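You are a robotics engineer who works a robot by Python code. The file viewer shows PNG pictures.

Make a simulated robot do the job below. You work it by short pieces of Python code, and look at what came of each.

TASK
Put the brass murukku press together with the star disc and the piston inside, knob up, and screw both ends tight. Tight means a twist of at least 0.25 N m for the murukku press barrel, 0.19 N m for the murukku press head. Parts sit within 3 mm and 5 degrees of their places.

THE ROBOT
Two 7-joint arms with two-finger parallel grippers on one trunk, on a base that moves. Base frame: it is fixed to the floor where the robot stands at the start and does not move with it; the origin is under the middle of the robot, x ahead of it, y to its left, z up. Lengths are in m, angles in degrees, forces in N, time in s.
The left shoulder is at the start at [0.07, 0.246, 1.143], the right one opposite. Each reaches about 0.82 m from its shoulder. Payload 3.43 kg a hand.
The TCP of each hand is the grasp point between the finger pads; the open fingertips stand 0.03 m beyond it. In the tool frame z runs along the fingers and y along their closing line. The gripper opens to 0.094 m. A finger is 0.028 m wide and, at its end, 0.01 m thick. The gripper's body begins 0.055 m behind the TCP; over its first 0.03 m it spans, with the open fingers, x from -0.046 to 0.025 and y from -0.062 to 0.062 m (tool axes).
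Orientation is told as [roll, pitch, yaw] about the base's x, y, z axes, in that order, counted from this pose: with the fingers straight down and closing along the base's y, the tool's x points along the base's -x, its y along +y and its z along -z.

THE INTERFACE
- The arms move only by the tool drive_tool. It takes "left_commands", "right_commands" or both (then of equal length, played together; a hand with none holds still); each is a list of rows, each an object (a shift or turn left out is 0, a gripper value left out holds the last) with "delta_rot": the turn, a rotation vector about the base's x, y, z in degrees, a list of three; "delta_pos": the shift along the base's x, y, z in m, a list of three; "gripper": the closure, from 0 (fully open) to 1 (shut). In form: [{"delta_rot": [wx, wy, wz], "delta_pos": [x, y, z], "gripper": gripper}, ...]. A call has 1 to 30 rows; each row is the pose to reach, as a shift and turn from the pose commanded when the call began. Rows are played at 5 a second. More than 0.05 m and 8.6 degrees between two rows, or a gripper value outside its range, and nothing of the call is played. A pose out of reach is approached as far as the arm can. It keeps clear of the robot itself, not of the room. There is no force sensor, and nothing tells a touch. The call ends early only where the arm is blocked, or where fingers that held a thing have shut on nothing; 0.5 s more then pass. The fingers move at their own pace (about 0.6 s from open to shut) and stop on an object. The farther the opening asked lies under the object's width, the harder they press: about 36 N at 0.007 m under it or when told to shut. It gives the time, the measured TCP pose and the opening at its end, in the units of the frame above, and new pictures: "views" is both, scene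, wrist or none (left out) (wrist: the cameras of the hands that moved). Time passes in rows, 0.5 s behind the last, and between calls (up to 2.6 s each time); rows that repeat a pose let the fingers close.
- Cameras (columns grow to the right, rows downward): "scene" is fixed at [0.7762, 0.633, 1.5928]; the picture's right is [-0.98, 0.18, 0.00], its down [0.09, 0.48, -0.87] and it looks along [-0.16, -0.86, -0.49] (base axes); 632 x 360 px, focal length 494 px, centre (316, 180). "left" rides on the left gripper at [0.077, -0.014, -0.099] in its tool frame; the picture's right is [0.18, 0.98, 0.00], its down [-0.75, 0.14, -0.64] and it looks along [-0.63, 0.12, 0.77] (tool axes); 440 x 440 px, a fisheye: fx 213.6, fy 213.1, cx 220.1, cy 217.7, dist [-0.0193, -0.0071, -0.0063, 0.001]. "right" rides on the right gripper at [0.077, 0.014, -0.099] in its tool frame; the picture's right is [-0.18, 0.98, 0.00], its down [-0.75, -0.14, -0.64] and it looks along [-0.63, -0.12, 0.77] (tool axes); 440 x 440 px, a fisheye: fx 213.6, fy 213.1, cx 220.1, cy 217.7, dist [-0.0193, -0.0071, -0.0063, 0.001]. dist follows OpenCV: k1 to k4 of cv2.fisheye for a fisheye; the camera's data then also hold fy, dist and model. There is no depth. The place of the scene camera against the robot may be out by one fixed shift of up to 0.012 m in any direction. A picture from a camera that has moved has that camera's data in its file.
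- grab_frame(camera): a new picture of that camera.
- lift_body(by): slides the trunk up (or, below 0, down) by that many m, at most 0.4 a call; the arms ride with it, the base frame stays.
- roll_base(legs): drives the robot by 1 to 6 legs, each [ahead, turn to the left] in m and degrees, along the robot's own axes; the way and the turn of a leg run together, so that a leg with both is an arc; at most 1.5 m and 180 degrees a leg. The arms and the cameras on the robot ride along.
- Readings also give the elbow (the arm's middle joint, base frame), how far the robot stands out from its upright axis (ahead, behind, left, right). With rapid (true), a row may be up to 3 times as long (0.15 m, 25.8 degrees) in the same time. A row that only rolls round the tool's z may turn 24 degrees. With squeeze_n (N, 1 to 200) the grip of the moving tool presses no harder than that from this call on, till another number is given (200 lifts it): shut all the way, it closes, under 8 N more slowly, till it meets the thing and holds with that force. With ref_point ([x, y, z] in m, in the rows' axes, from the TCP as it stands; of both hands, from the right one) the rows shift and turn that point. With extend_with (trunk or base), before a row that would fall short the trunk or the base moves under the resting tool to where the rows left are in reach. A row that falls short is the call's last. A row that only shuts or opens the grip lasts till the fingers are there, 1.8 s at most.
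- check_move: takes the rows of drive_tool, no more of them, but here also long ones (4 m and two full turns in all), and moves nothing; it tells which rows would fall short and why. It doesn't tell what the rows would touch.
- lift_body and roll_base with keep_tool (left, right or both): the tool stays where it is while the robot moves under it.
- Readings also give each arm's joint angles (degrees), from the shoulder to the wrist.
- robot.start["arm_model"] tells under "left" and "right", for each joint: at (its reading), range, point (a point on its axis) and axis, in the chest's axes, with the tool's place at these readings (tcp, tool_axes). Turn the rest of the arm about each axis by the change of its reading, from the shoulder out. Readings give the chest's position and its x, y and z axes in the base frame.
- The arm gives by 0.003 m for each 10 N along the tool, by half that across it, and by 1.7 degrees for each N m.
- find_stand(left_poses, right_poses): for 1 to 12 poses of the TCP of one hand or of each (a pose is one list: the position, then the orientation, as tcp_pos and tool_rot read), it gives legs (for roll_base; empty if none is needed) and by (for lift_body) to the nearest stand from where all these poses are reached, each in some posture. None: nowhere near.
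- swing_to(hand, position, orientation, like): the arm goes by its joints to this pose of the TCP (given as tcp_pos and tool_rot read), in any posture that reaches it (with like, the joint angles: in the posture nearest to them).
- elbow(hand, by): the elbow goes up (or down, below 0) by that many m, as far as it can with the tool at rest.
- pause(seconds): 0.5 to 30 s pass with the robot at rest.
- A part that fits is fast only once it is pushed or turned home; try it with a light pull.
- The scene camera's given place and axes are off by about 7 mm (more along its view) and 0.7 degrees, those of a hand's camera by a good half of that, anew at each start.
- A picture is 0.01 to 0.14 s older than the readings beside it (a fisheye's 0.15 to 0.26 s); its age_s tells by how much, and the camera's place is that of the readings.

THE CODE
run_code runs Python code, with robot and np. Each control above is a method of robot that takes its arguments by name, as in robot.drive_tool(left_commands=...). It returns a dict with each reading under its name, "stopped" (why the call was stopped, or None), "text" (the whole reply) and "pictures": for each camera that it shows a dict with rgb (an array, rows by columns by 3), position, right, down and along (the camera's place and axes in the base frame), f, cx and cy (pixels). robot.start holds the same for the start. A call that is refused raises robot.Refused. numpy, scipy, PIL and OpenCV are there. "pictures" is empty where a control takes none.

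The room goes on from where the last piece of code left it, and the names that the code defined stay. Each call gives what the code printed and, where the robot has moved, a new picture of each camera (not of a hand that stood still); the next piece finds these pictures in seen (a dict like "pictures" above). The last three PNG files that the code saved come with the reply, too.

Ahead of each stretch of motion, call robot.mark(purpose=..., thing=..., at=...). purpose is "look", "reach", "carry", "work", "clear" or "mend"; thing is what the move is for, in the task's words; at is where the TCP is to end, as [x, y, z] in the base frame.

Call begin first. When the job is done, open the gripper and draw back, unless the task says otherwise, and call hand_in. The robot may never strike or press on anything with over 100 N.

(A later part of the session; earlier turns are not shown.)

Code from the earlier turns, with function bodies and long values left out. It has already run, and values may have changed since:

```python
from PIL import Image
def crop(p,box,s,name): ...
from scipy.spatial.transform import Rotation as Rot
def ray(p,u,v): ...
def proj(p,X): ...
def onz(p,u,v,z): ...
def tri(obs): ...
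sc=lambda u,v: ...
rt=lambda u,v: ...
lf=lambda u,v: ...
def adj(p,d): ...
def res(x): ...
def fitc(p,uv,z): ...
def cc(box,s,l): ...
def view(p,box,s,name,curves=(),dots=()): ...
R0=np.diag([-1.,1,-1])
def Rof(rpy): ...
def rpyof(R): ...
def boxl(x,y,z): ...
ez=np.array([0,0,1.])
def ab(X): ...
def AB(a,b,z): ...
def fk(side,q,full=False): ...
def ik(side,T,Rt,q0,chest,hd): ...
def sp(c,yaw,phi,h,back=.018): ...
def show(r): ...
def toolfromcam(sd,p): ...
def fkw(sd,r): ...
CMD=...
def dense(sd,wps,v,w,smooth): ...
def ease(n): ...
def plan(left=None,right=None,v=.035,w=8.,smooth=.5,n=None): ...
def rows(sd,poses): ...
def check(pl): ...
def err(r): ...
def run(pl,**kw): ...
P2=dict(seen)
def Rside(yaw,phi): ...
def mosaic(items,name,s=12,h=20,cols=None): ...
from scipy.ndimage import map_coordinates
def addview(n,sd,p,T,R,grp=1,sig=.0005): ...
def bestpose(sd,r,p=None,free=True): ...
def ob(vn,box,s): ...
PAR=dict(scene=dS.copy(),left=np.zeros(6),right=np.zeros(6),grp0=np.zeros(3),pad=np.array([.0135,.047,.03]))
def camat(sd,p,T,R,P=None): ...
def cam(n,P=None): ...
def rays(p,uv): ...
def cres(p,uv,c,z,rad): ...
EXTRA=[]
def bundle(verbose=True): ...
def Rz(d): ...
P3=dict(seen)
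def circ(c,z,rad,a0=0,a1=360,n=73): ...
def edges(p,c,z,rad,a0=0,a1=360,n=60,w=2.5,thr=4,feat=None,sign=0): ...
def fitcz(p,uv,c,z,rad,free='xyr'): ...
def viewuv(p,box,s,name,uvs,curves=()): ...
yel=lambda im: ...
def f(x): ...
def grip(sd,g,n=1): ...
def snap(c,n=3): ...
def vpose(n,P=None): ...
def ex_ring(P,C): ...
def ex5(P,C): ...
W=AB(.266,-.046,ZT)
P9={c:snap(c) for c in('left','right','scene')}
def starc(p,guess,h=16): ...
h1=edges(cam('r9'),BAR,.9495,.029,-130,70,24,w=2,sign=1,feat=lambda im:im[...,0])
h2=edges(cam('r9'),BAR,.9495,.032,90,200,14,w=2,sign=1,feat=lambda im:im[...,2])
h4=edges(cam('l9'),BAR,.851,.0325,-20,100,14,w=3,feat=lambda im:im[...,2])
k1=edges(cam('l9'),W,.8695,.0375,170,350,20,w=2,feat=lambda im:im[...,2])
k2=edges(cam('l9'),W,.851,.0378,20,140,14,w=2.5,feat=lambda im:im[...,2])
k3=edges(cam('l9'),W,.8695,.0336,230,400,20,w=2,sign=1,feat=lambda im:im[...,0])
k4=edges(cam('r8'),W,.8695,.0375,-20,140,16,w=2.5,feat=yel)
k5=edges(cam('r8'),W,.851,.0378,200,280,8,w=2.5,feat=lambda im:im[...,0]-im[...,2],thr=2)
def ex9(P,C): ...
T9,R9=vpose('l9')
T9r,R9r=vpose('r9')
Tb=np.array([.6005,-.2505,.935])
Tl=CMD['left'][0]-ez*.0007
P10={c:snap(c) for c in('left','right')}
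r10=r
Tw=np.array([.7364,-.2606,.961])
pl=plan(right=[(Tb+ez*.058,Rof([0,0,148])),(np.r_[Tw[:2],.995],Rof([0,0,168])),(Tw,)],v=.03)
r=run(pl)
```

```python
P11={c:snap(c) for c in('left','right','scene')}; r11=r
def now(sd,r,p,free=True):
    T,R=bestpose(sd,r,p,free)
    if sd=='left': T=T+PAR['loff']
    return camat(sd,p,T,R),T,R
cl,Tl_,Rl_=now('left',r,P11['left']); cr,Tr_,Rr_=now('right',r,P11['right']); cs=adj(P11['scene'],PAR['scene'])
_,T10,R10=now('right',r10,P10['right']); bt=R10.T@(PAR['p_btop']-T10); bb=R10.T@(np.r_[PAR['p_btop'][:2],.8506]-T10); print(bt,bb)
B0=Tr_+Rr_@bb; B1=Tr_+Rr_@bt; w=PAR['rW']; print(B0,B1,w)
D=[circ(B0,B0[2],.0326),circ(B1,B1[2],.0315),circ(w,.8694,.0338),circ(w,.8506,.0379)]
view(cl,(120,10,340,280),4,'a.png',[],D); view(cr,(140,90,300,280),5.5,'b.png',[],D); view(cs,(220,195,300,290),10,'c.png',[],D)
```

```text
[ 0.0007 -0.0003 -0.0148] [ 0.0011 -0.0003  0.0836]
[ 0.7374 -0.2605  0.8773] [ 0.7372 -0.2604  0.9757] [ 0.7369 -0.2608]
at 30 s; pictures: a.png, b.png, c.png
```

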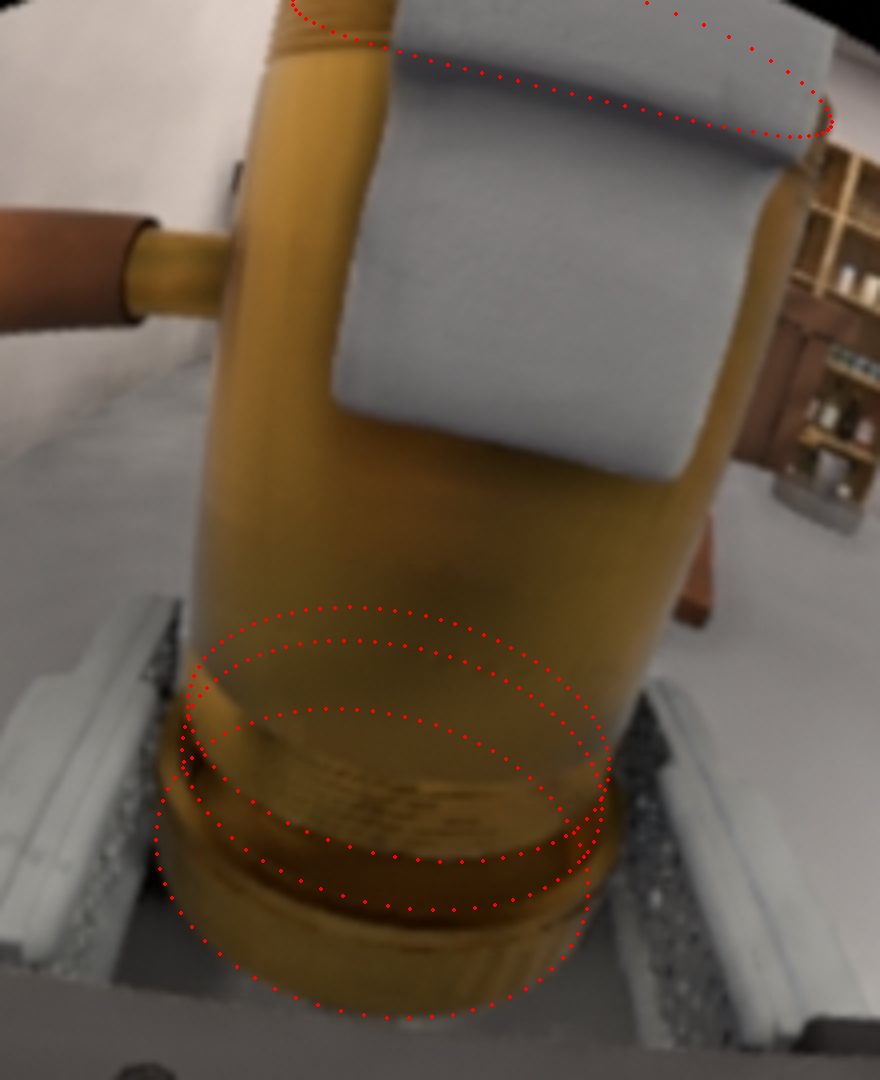

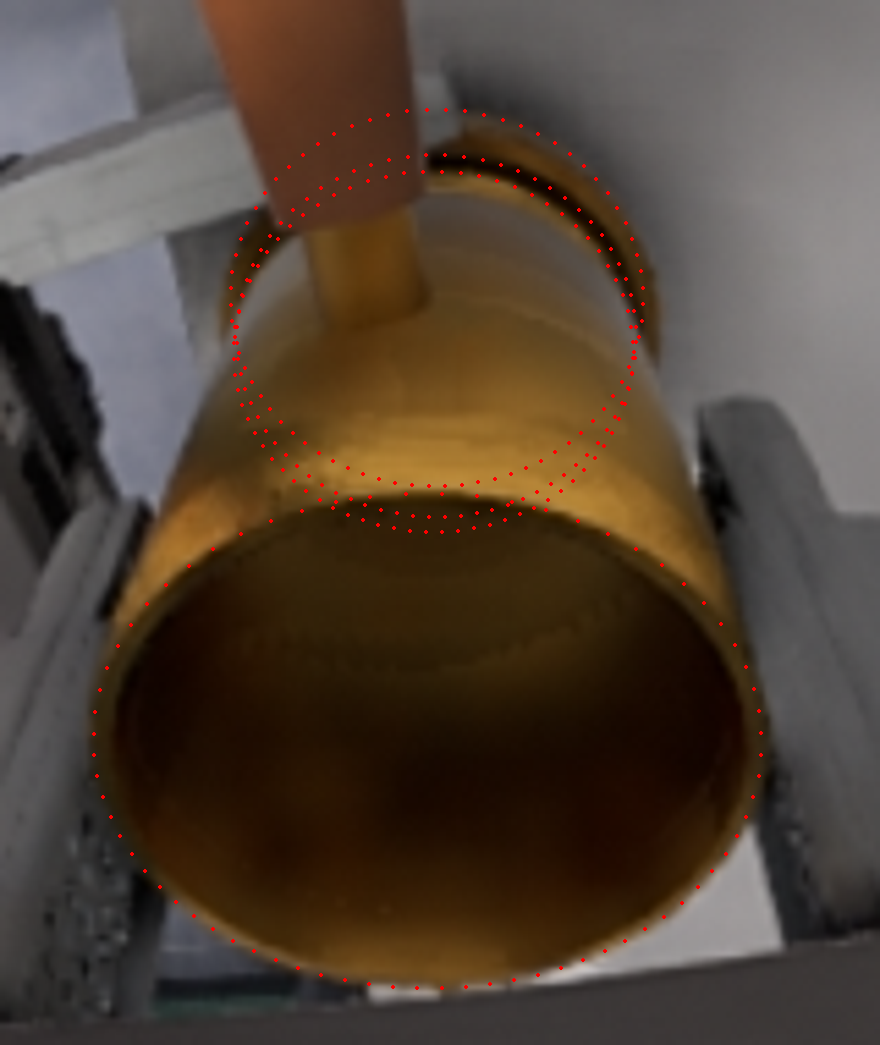

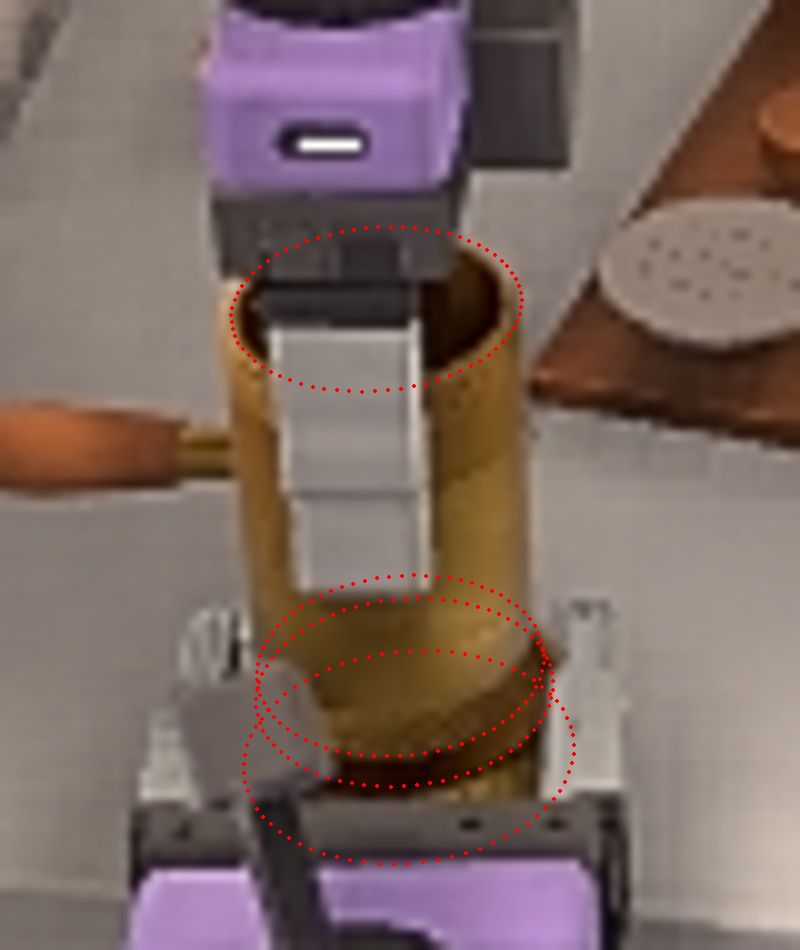

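```python
Tw=np.array([.7361,-.2609,.961])
pl={'right':[(Tw-ez*dz,Rof([0,0,y]),1.) for dz,y in[(.001,174),(.002,182),(.004,190),(.006,197),(.009,198),(.012,198),(.014,198),(.014,198)]]}
check(pl); r=run(pl)
def look(r,cams=('left','right')):
    P={c:snap(c) for c in cams}; return P
P12=look(r); r12=r
cl=dict(cl,rgb=P12['left']['rgb']); cr,Tr_,Rr_=now('right',r,P12['right'],False)
B0=Tr_+Rr_@bb; B1=Tr_+Rr_@bt; print(B0,B1)
D=[circ(B0,B0[2],.0326),circ(B0,B0[2]+.0115,.0326),circ(B1,B1[2],.0315),circ(w,.8506,.0379)]
view(cl,(120,10,340,280),4,'a.png',[],D); view(cr,(140,20,300,280),4,'b.png',[],D)
```

```text
8 rows: every row is in reach
left cmd [ 0.7383 -0.2447  0.8714] err mm [ 1.4 -1.6  0.8] fk [0.6 0.8 0.9] rot [ 0.11  0.05 -0.1 ] [ 0.06  0.01 -0.19] w 0.0746 q [66.8, 8.2, 79.6, 50.4, 27.0, -53.8, 71.1]
right cmd [ 0.7361 -0.2609  0.947 ] err mm [ 1.1 -0.6 -1. ] fk [-0.7 -0.1 -0.4] rot [ 0.32 -0.   -0.1 ] [ 0.19 -0.03 -0.11] w 0.0656 q [127.0, 13.1, 31.2, 82.6, -20.0, -67.8, -155.6]
t 31.9 stopped None chest [0.203, -0.0184, 1.1432] [-0.723, 0.117]
[ 0.737  -0.2601  0.8628] [ 0.7366 -0.2607  0.9611]
at 32 s; pictures: scene, right, a.png, b.png
```

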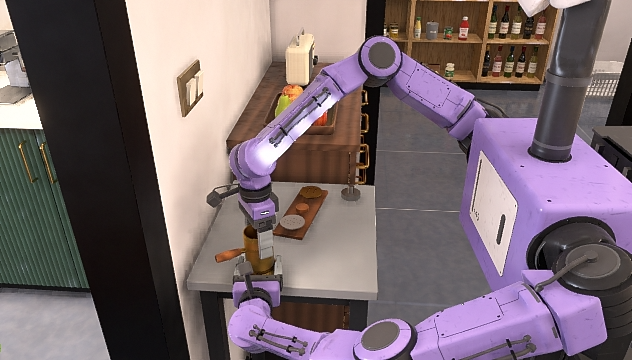

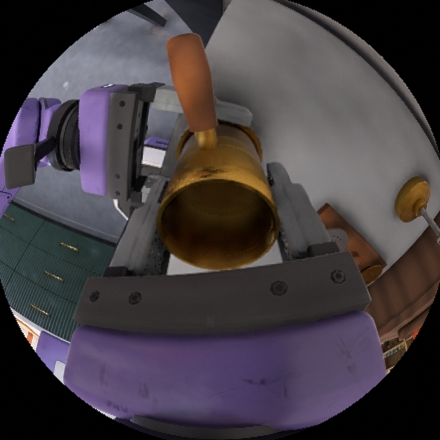

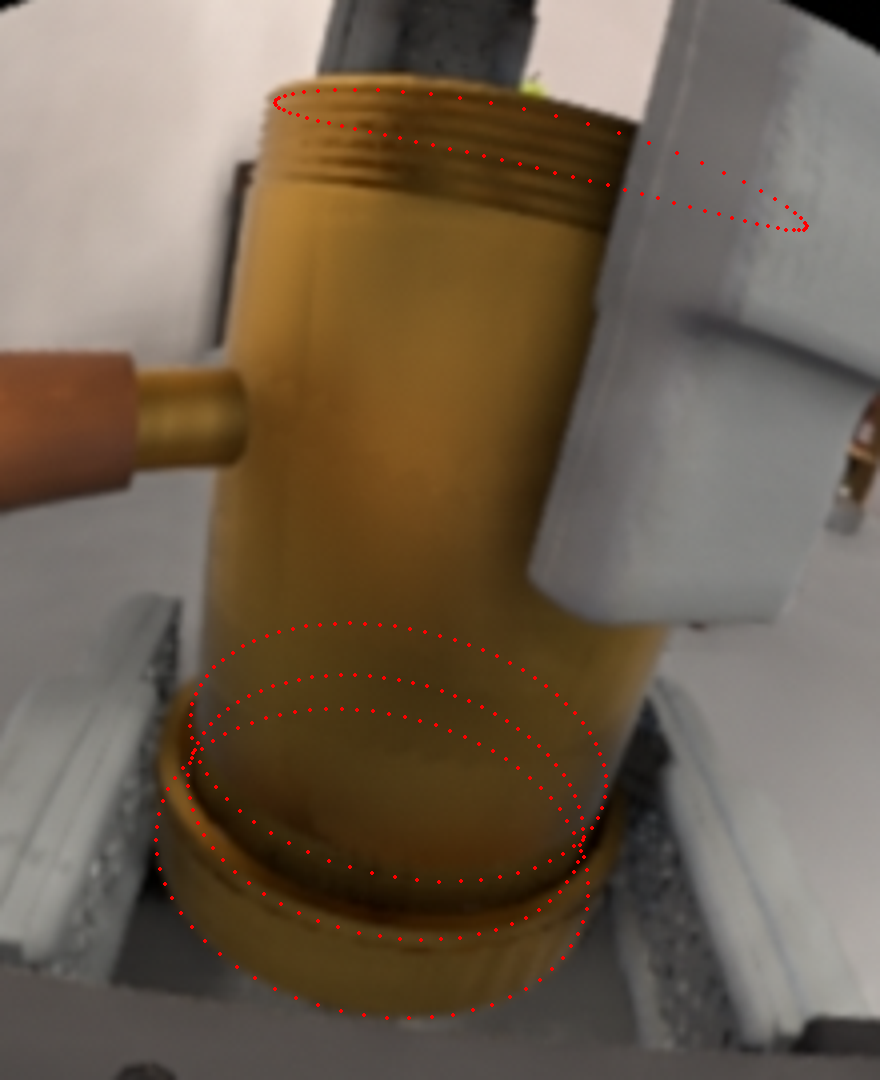

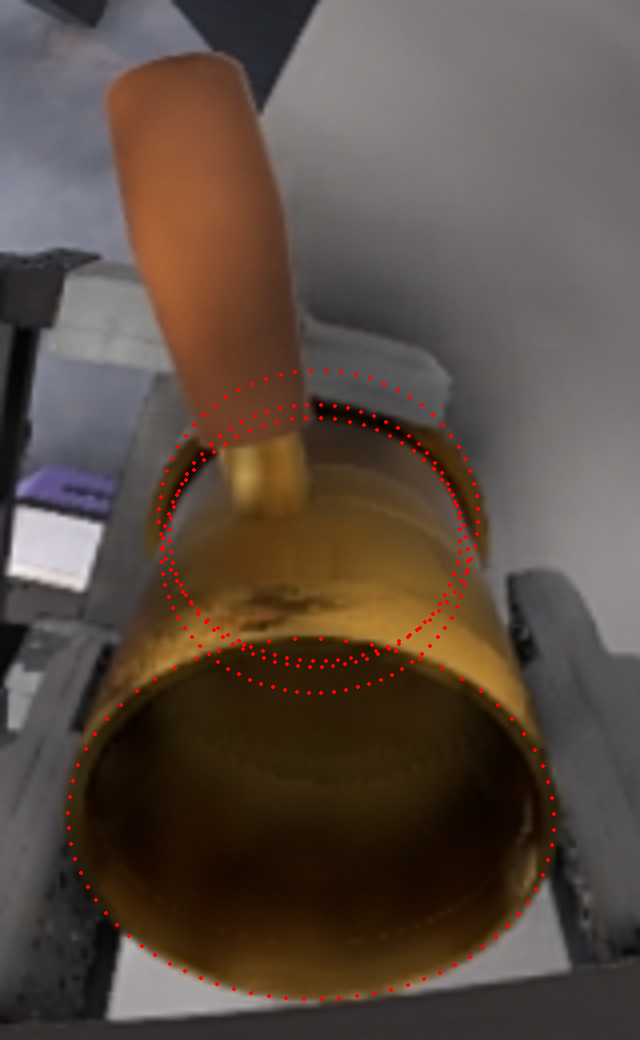

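```python
def topz(p,z0,rad=.0315,a0=50,a1=90):
    c=dict(cl,rgb=p['rgb']); uv=edges(c,w,z0,rad,a0,a1,20,w=8,feat=lambda im:im[...,0]-im[...,2],thr=3)
    return fitcz(c,uv,w,z0,rad,'z')
print(topz(P12['left'],.962,a0=30,a1=85))
r=run(plan(right=[(CMD['right'][0]-ez*.0065,)],n=4))
P13=look(r); print(topz(P13['left'],.957,a0=30,a1=85))
crop(P13['left'],(120,10,340,280),4,'a.png')
```

```text
(array([ 0.7369, -0.2608,  0.9629,  0.0315]), 0.22, 20)
left cmd [ 0.7383 -0.2447  0.8714] err mm [ 1.4 -1.6  0.8] fk [1.8 0.9 0.8] rot [ 0.01  0.06 -0.1 ] [-0.05  0.05 -0.1 ] w 0.0746 q [66.7, 8.0, 79.7, 49.9, 27.1, -54.1, 71.2]
right cmd [ 0.7361 -0.2609  0.9405] err mm [ 1.2 -0.6  5.5] fk [-0.1 -0.8  5. ] rot [ 0.28 -0.22 -0.2 ] [ 0.24 -0.13 -0.13] w 0.0656 q [126.8, 13.2, 31.2, 82.5, -20.2, -67.6, -155.7]
t 32.8 stopped None chest [0.2022, -0.0181, 1.1433] [-0.723, 0.117]
(array([ 0.7369, -0.2608,  0.9579,  0.0315]), 4.33, 15)
at 33 s; pictures: scene, a.png
```

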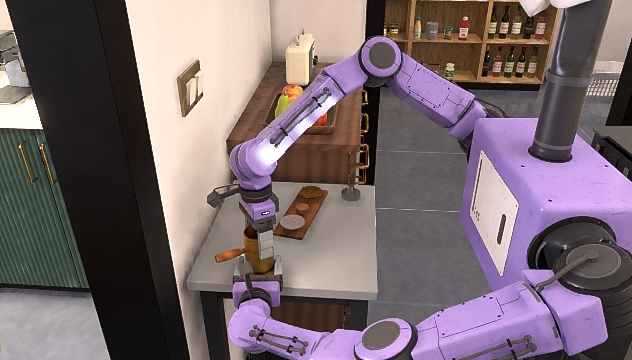

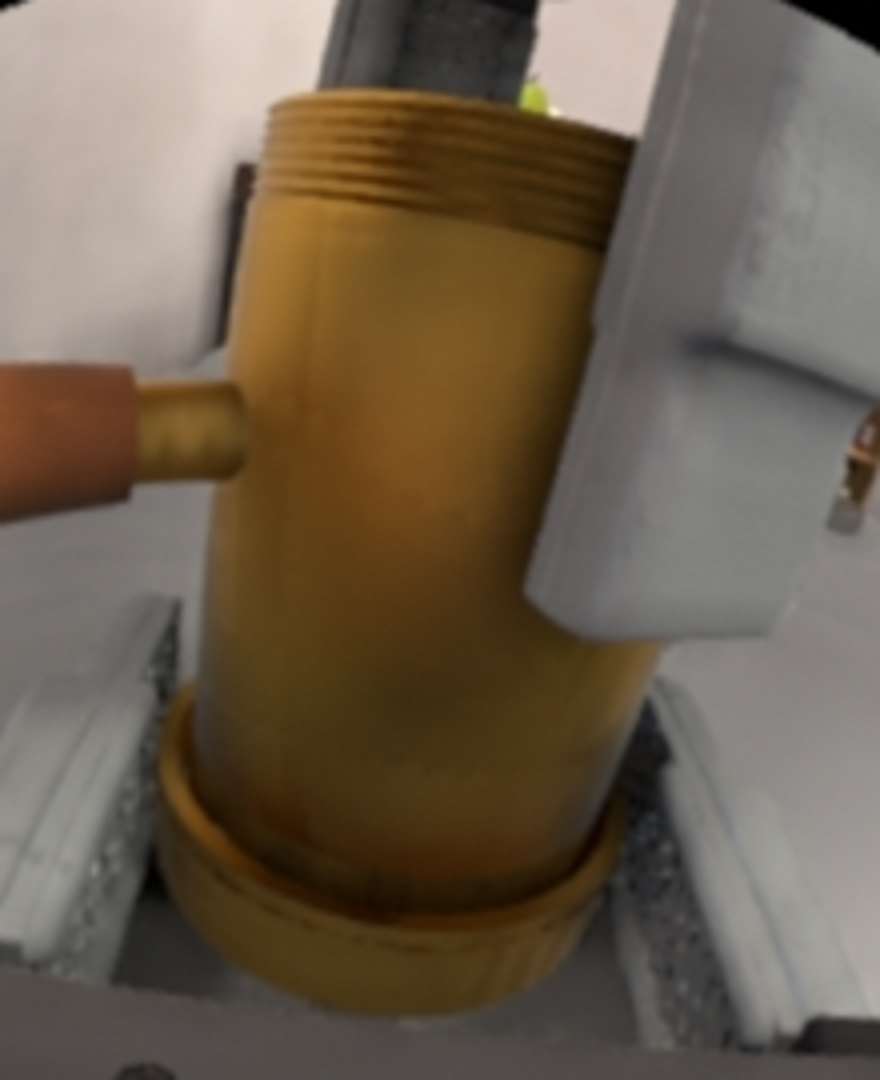

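```python
print(topz(P13['left'],.961,a0=30,a1=85))
def turn(y0,y1,z0,z1,g,step=20,xy=None):
    n=int(np.ceil(abs(y1-y0)/step+1.99)); xy=CMD['right'][0][:2] if xy is None else xy
    return [(np.r_[xy,z0+(z1-z0)*u],Rof([0,0,y0+(y1-y0)*u]),g) for u in ease(n)]
robot.mark(purpose='work',thing='murukku press barrel',at=[.7361,-.2609,.939])
pl={'right':[(np.array([.7361,-.2609,.9432]),Rof([0,0,197]),1.)]+turn(197,-120,.9432,.9407,1.)}
check(pl)
try: r=run(pl,squeeze_n=16)
except robot.Refused as e: print('refused',e)
```

```text
(array([ 0.7369, -0.2608,  0.9612,  0.0315]), 0.21, 20)
19 rows: right hand would fall short: row 12, 13, 14, 15, 16 (row 12: joint 6, 7 at its end (1 is at the shoulder); short by 0.002 m and 86.0 degrees; another posture of the arm reaches the last pose; with extend_with the robot looks for a place from which the rows are in reach)
left cmd [ 0.7383 -0.2447  0.8714] err mm [ 1.  -1.5  0.8] fk [1.1 1.  0.6] rot [-0.2   0.03 -0.2 ] [-0.13  0.06  0.01] w 0.0746 q [66.6, 8.2, 79.8, 50.3, 27.1, -53.8, 70.9]
right cmd [ 0.7361 -0.2609  0.9407] err mm [ 0.7 -1.   2.9] fk [0.9 0.  3.7] rot [-0.14 -0.04  0.  ] [-0.1  -0.05 -0.05] w 0.0649 q [134.3, -12.0, 3.9, 82.1, 23.1, -60.1, 133.2]
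t 37.0 stopped None chest [0.2027, -0.018, 1.1433] [-0.723, 0.117]
at 37 s; pictures: scene, right
```

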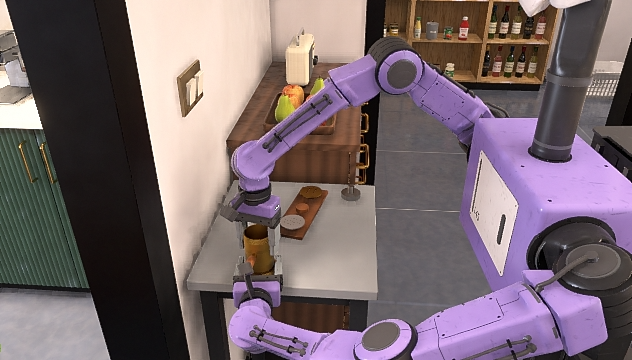

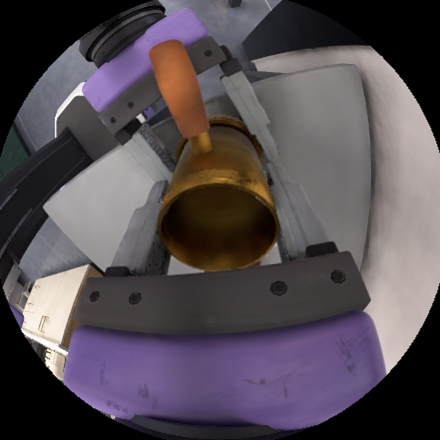

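```python
P14=look(r); print(topz(P14['left'],.959,a0=45,a1=95))
crop(P14['left'],(60,0,380,300),3.5,'a.png')
def handle_ang(p):
    c=camat('right',p,np.zeros(3),R0); im=p['rgb'].astype(float)
    a=np.radians(np.arange(120,240,.25)); out=[]
    for rad in(.06,.07,.08):
        q=proj(c,np.stack([rad*np.cos(a),rad*np.sin(a),np.full(len(a),-.025)],1))
        v=np.array([map_coordinates(im[...,i],[q[:,1],q[:,0]],order=1) for i in range(3)]); m=(v[0]>1.35*v[1])&(v[0]>1.6*v[2])&(v[0]>35)
        out.append(np.degrees(a[m].mean())-180 if m.any() else np.nan)
    return np.round(out,1)
print([handle_ang(P['right']) for P in(P11,P13,P14)])
Image.fromarray(np.concatenate([P13['right']['rgb'][0:300,100:320],P14['right']['rgb'][0:300,100:320]],1)).resize((1320,900),Image.BICUBIC).save('b.png')
```

```text
(array([ 0.7369, -0.2608,  0.9595,  0.0315]), 0.29, 20)
[array([0.4, 0.2, 0.1]), array([0.5, 0.4, 0.4]), array([6.8, 6.5, 6.2])]
at 37 s; pictures: a.png, b.png
```

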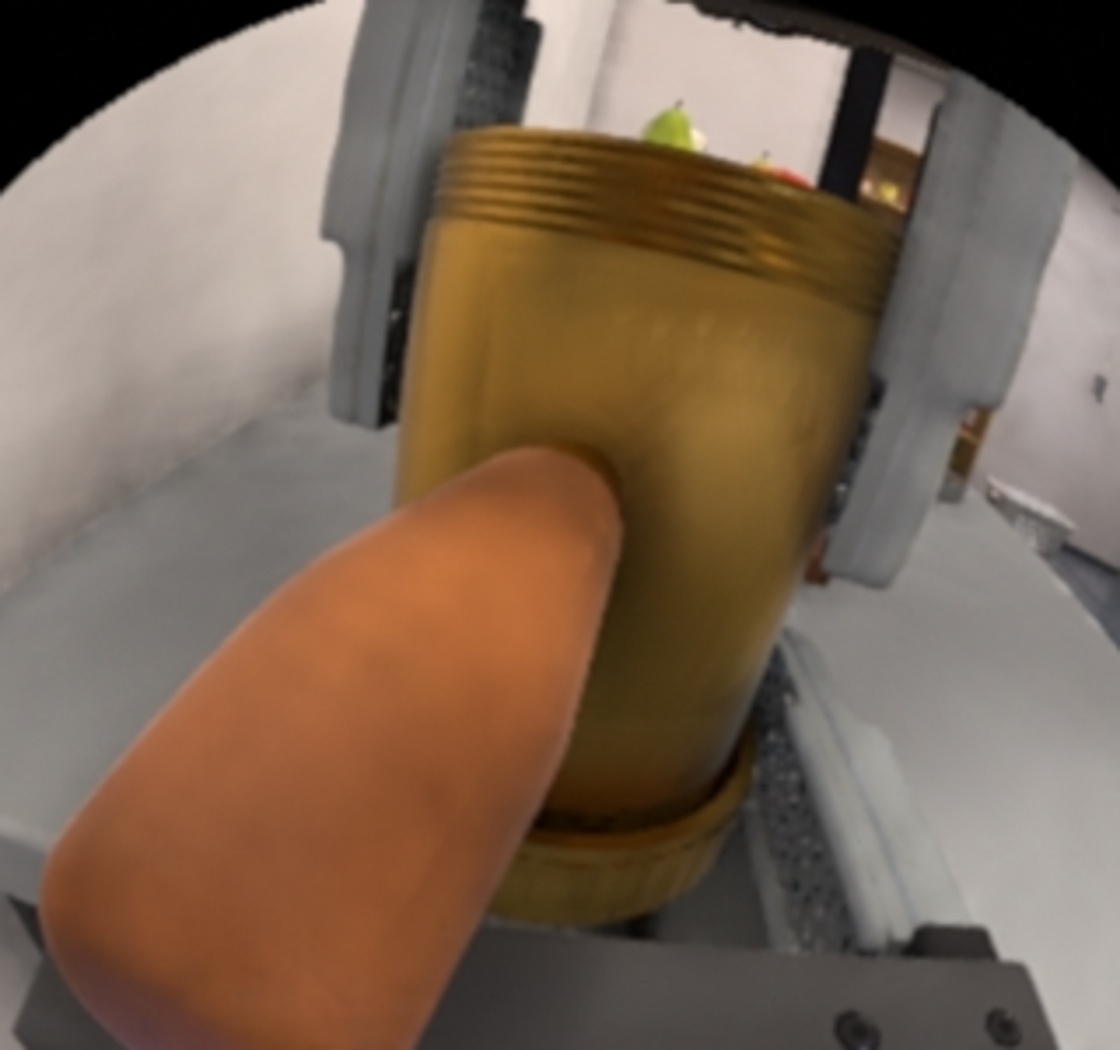

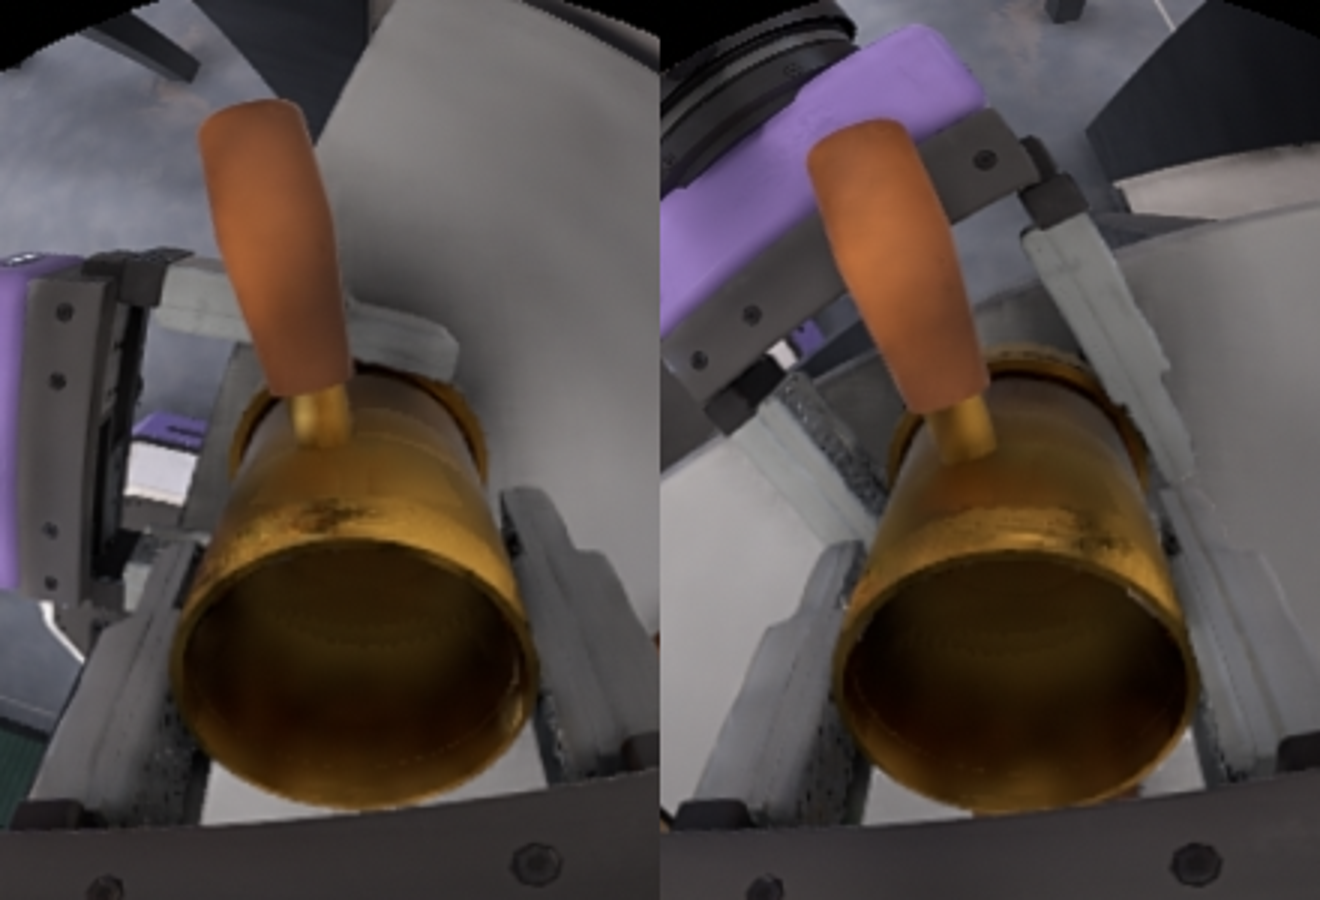

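```python
def rows(sd,poses):
    out=[];prev=np.zeros(3)
    for T,R,g in poses:
        v=np.degrees(Rot.from_matrix(R@CMD[sd][1].T).as_rotvec()); m=np.linalg.norm(v)
        if m>1e-6: v=min([v,v-360*v/m,v+360*v/m],key=lambda x:np.linalg.norm(x-prev))
        prev=v; out.append(dict(delta_pos=[float(x) for x in T-CMD[sd][0]],delta_rot=[float(x) for x in v],gripper=float(np.clip(g,0,1))))
    return out
def check(pl):
    t=robot.check_move(**{sd+'_commands':rows(sd,p) for sd,p in pl.items()})['text']; print(len(next(iter(pl.values()))),'rows:',t); return 'every row is in reach' in t
XY=np.array([.7365,-.2608]); zg=.9645
pl={'right':[(np.r_[XY,.944],Rof([0,0,-120]),.08),(np.r_[XY,.945],Rof([0,0,-120]),.08),(np.r_[XY,.955],Rof([0,0,-114]),.08),(np.r_[XY,zg],Rof([0,0,-106]),.08)]+turn(-106,203,zg,zg,.08,23,XY)}
if check(pl):
    r=run(pl); P15=look(r); print(topz(P15['left'],.9595,a0=30,a1=85))
```

```text
20 rows: every row is in reach
left cmd [ 0.7383 -0.2447  0.8714] err mm [ 1.  -1.4  0.7] fk [1.1 0.8 0.5] rot [-0.49  0.13  0.1 ] [-0.38  0.11  0.05] w 0.0746 q [66.4, 8.1, 80.0, 50.1, 27.2, -54.0, 70.8]
right cmd [ 0.7365 -0.2608  0.9645] err mm [ 1.3 -1.2 -0.6] fk [-0.5  0.  -0.3] rot [-0.14 -0.17  0.1 ] [-0.05 -0.03  0.12] w 0.0866 q [106.5, 30.8, 68.4, 82.4, -45.4, -95.1, -137.0]
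t 41.6 stopped None chest [0.2027, -0.018, 1.1432] [-0.723, 0.117]
(array([ 0.7369, -0.2608,  0.9597,  0.0315]), 0.15, 19)
at 42 s; pictures: scene, right
```

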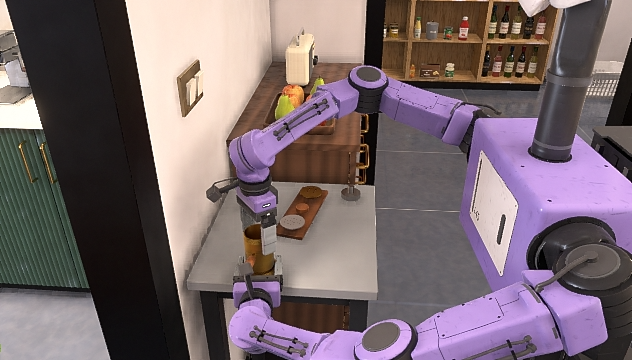

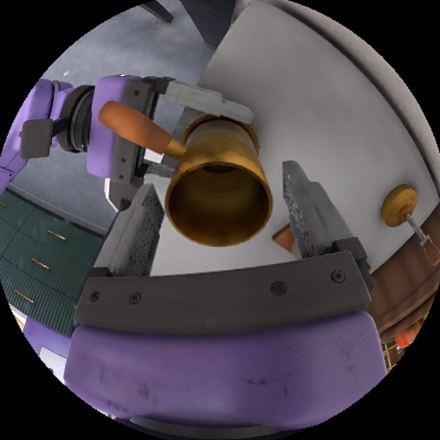

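```python
pl={'right':grip('right',1.)+turn(203,-152,zg,zg-.003,1.,20,XY)}
if check(pl):
    r=run(pl,squeeze_n=16); P16=look(r); print(topz(P16['left'],.9577,a0=30,a1=85))
    crop(P16['left'],(60,0,380,300),3,'a.png')
```

```text
21 rows: every row is in reach
left cmd [ 0.7383 -0.2447  0.8714] err mm [ 2.1 -0.7  0.2] fk [0.5 0.4 0.9] rot [-0.59  0.13  0.  ] [-0.48  0.11 -0.  ] w 0.0746 q [66.4, 8.1, 80.0, 50.2, 27.3, -54.0, 70.7]
right cmd [ 0.7365 -0.2608  0.9615] err mm [ 2.  -1.7  1.1] fk [-0.2 -0.5  0.6] rot [ 0.18  0.09 -0.4 ] [ 0.03  0.06 -0.17] w 0.0636 q [136.5, -16.9, -1.2, 82.2, 33.4, -63.7, 160.8]
t 47.6 stopped None chest [0.2025, -0.0182, 1.1432] [-0.723, 0.117]
(array([ 0.7369, -0.2608,  0.9578,  0.0315]), 0.14, 20)
at 48 s; pictures: scene, right, a.png
```

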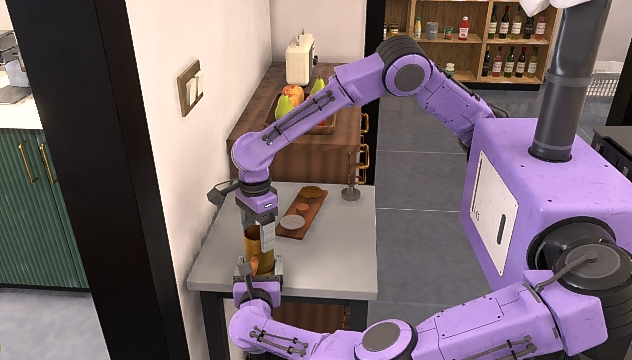

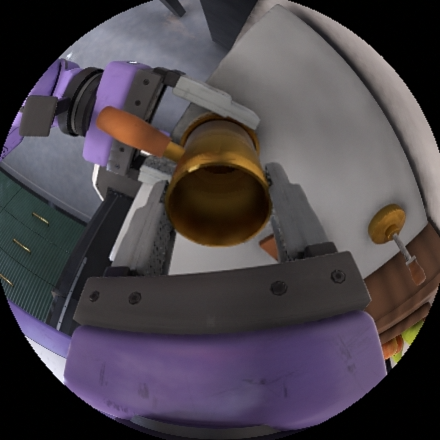

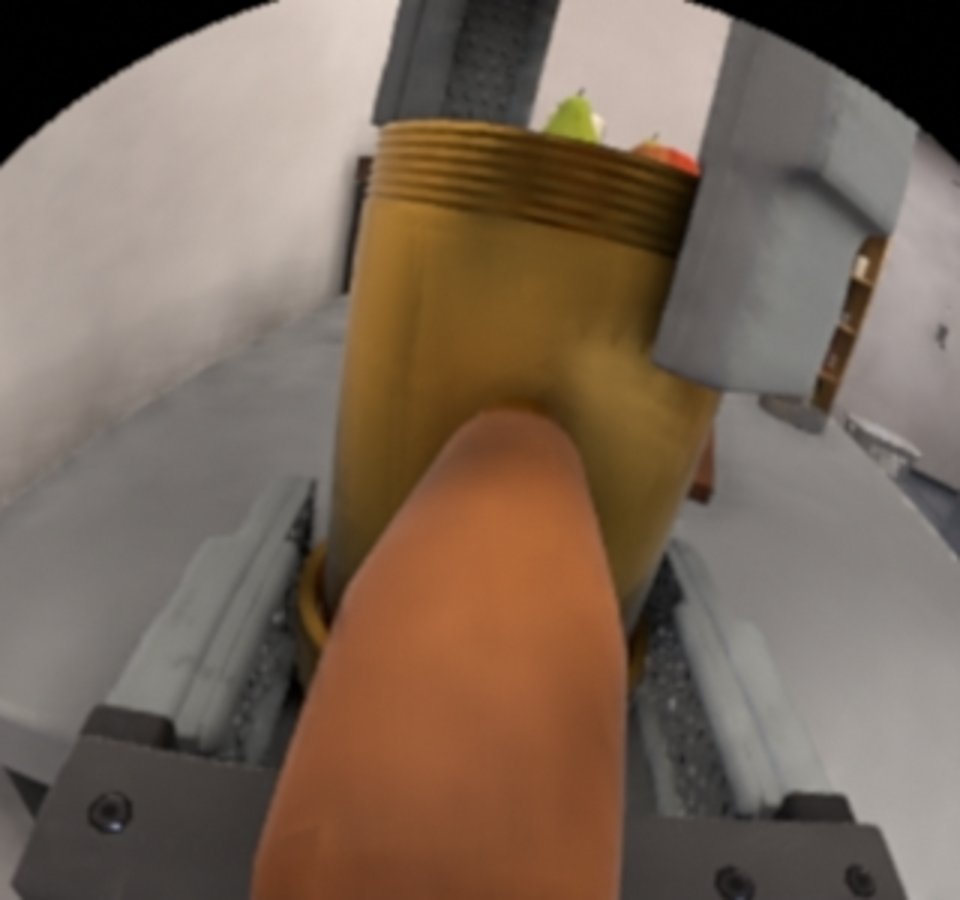

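```python
def handle_az(p,T,R,ztop):
    c=camat('right',p,T,R); im=p['rgb'].astype(float); a=np.radians(np.arange(0,360,.25)); out=[]
    for rad in(.06,.07,.08):
        q=proj(c,np.stack([w[0]+rad*np.cos(a),w[1]+rad*np.sin(a),np.full(len(a),ztop-.0405)],1))
        v=np.array([map_coordinates(im[...,i],[q[:,1],q[:,0]],order=1) for i in range(3)]); m=(v[0]>1.5*v[1])&(v[0]>1.8*v[2])&(v[0]>45)&(v[2]>.15*v[0])
        out.append(np.degrees(np.median(a[m])) if m.any() else np.nan)
    return np.round(out,1)
print(handle_az(P16['right'],*bestpose('right',r,None,False),.9578))
zg=.9626
pl={'right':grip('right',.08)+turn(-152,203,zg,zg,.08,23,XY)}
if check(pl):
    r=run(pl); P17=look(r); print(handle_az(P17['right'],*bestpose('right',r,None,False),.9578))
    pl={'right':grip('right',1.)+turn(203,-152,zg,zg-.003,1.,20,XY)}
    if check(pl):
        r=run(pl,squeeze_n=16); P18=look(r); print(topz(P18['left'],.9559,a0=30,a1=85),handle_az(P18['right'],*bestpose('right',r,None,False),.9559))
        crop(P18['left'],(60,0,380,300),3,'a.png')
```

```text
[ 76.5 180.4  78.8]
19 rows: every row is in reach
left cmd [ 0.7383 -0.2447  0.8714] err mm [ 2.3 -0.7  0.2] fk [1.1 0.8 0.9] rot [-0.39  0.12  0.  ] [-0.38  0.11  0.05] w 0.0746 q [66.4, 8.1, 80.0, 50.1, 27.2, -54.0, 70.8]
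right cmd [ 0.7365 -0.2608  0.9626] err mm [ 1.6 -1.2  0.5] fk [-0.7 -0.3 -0.1] rot [ 0.09  0.04 -0.1 ] [-0.02  0.03 -0.06] w 0.0868 q [106.4, 30.8, 68.2, 82.4, -45.5, -94.8, -137.0]
t 52.1 stopped None chest [0.2026, -0.0182, 1.1436] [-0.723, 0.117]
[ 77.5 178.4  76.2]
21 rows: every row is in reach
left cmd [ 0.7383 -0.2447  0.8714] err mm [ 1.9 -0.2  0.2] fk [0.6 0.9 0.2] rot [-0.2  -0.01 -0.7 ] [-0.14  0.04 -0.78] w 0.0747 q [66.7, 7.7, 79.6, 49.3, 27.1, -55.2, 71.8]
right cmd [ 0.7365 -0.2608  0.9596] err mm [ 0.5 -0.4  0.2] fk [-0.2  0.   1.1] rot [ 0.09 -0.18  0.3 ] [ 0.06 -0.12  0.38] w 0.0639 q [136.5, -16.8, -1.0, 82.4, 33.1, -63.2, 160.2]
t 57.9 stopped None chest [0.2023, -0.0173, 1.1429] [-0.723, 0.117]
(array([ 0.7369, -0.2608,  0.9564,  0.0315]), 0.21, 20) [237.8 199.8 179.6]
at 58 s; pictures: scene, left, a.png
```

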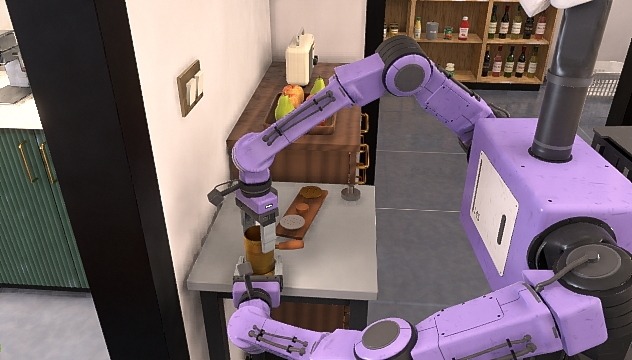

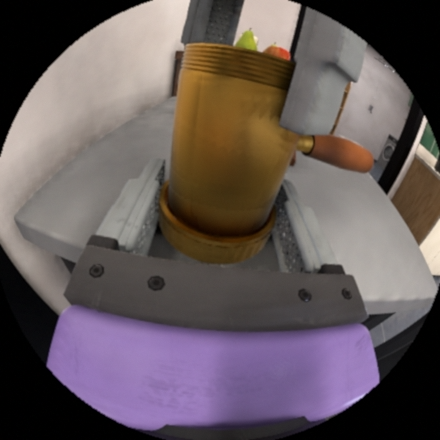

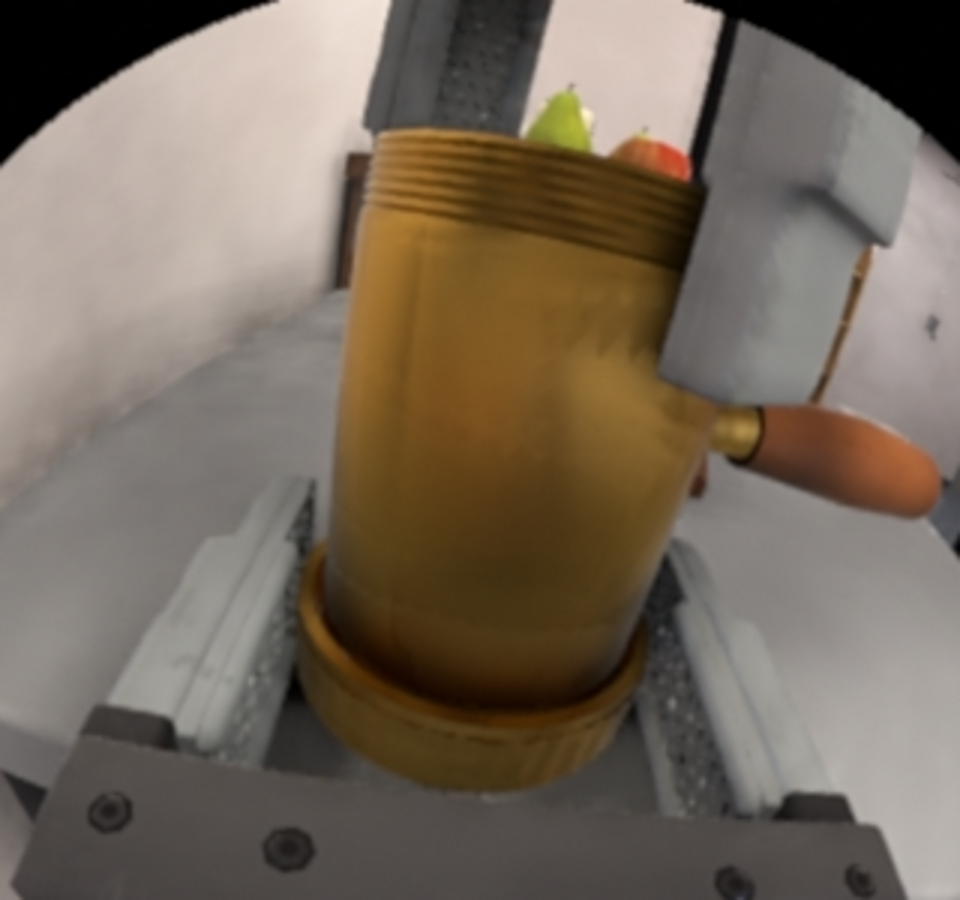

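```python
T=CMD['right'][0]
r=run({'right':[(T,Rof([0,0,y]),1.) for y in(-152.5,-154,-156)]},squeeze_n=26)
P19=look(r); print(topz(P19['left'],.9562,a0=30,a1=85))
Image.fromarray(np.concatenate([P18['right']['rgb'][0:300,40:340],P19['right']['rgb'][0:300,40:340]],1)).resize((1500,750),Image.BICUBIC).save('b.png')
Image.fromarray(np.concatenate([P18['left']['rgb'][100:200,260:400],P19['left']['rgb'][100:200,260:400]],0)).resize((700,1000),Image.BICUBIC).save('a.png')
```

```text
left cmd [ 0.7383 -0.2447  0.8714] err mm [ 1.9 -0.3  0.2] fk [-0.2  0.7  0.6] rot [-0.2  -0.01 -0.8 ] [-0.17 -0.01 -0.79] w 0.0745 q [66.7, 7.8, 79.6, 49.6, 27.1, -55.0, 71.6]
right cmd [ 0.7365 -0.2608  0.9596] err mm [ 1.8 -0.3  1.9] fk [-0.3  0.2  1.7] rot [ 0.12 -0.27  0.7 ] [ 0.12 -0.18  0.72] w 0.0633 q [136.6, -17.3, -1.5, 82.5, 34.1, -63.3, 163.3]
t 58.9 stopped None chest [0.2021, -0.0172, 1.1431] [-0.723, 0.117]
(array([ 0.7369, -0.2608,  0.9564,  0.0315]), 0.13, 20)
at 59 s; pictures: scene, right, b.png, a.png
```

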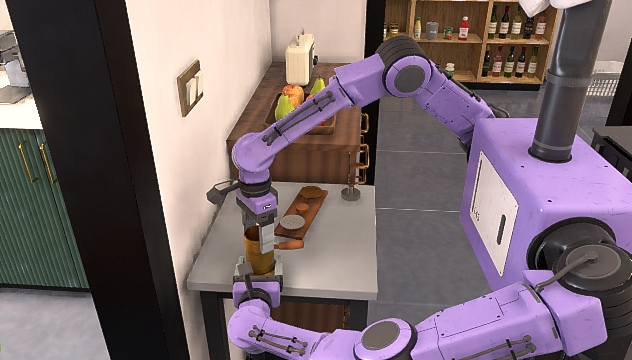

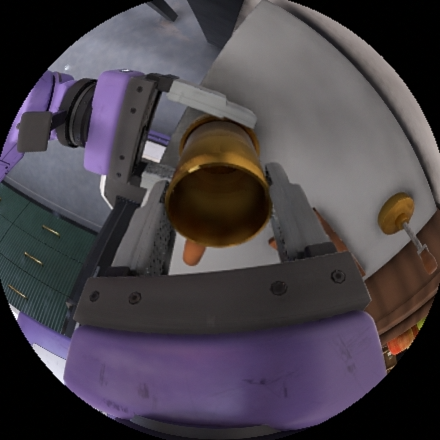

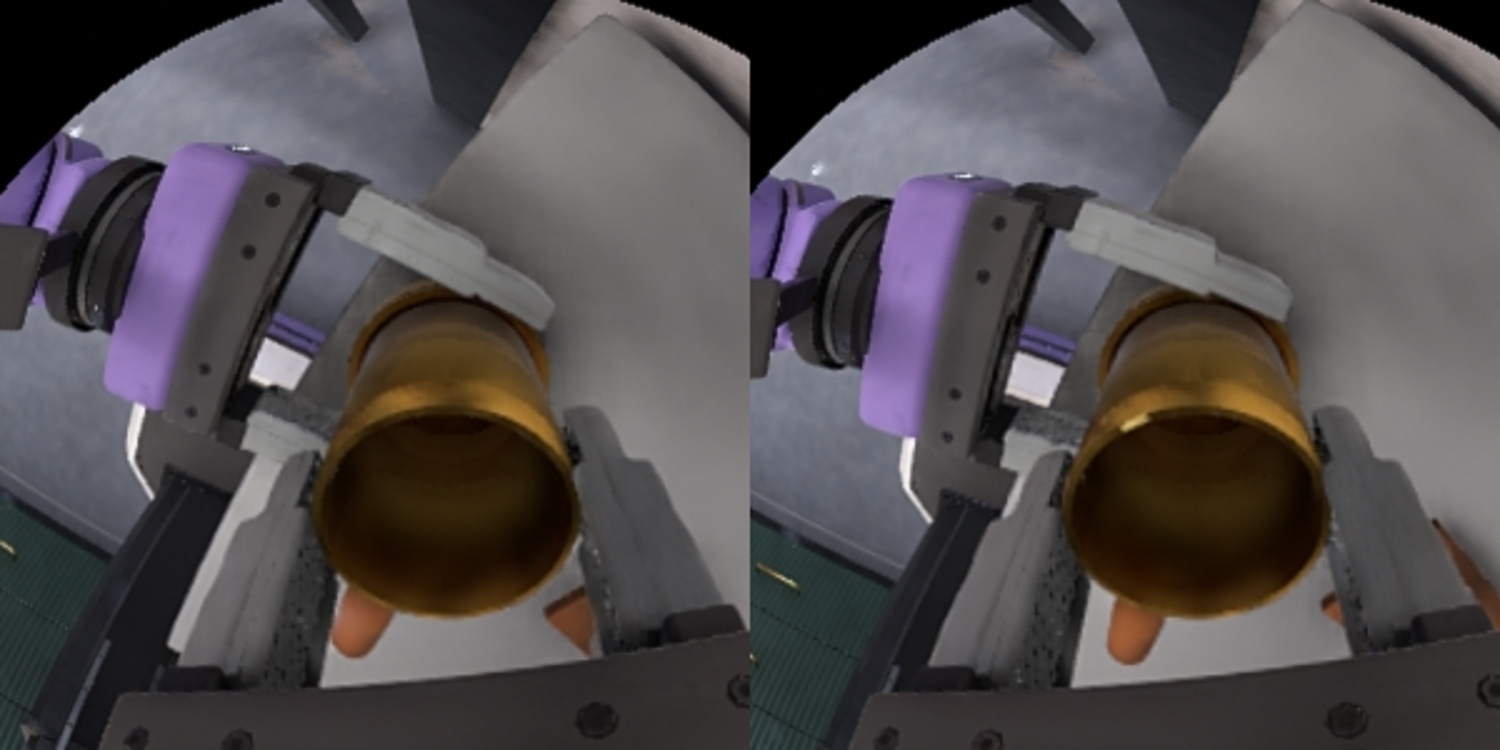

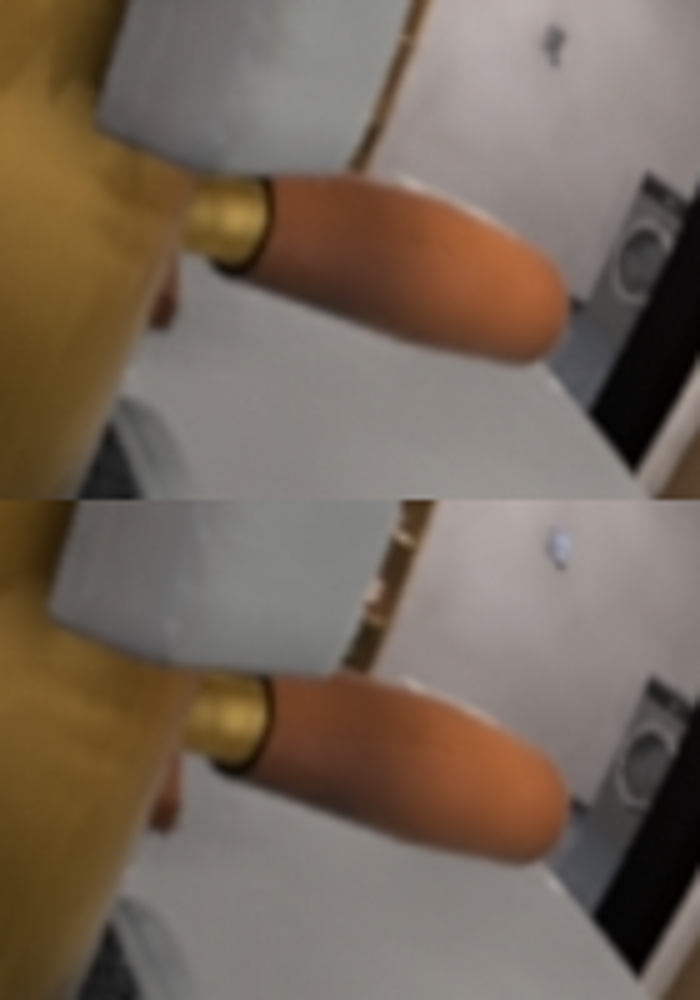

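```python
crop(P3['right'],(5,165,125,375),5.5,'a.png')
crop(P2['right'],(40,135,150,305),6.5,'b.png')
ims=[Image.fromarray(P9['left']['rgb']).crop((170,30,235,125)).resize((650,950),Image.BICUBIC),Image.fromarray(P2['left']['rgb']).crop((215,95,255,165)).resize((543,950),Image.BICUBIC)]
M=Image.new('RGB',(1193,950)); M.paste(ims[0],(0,0)); M.paste(ims[1],(650,0)); M.save('c.png')
```

```text
at 59 s; pictures: a.png, b.png, c.png
```

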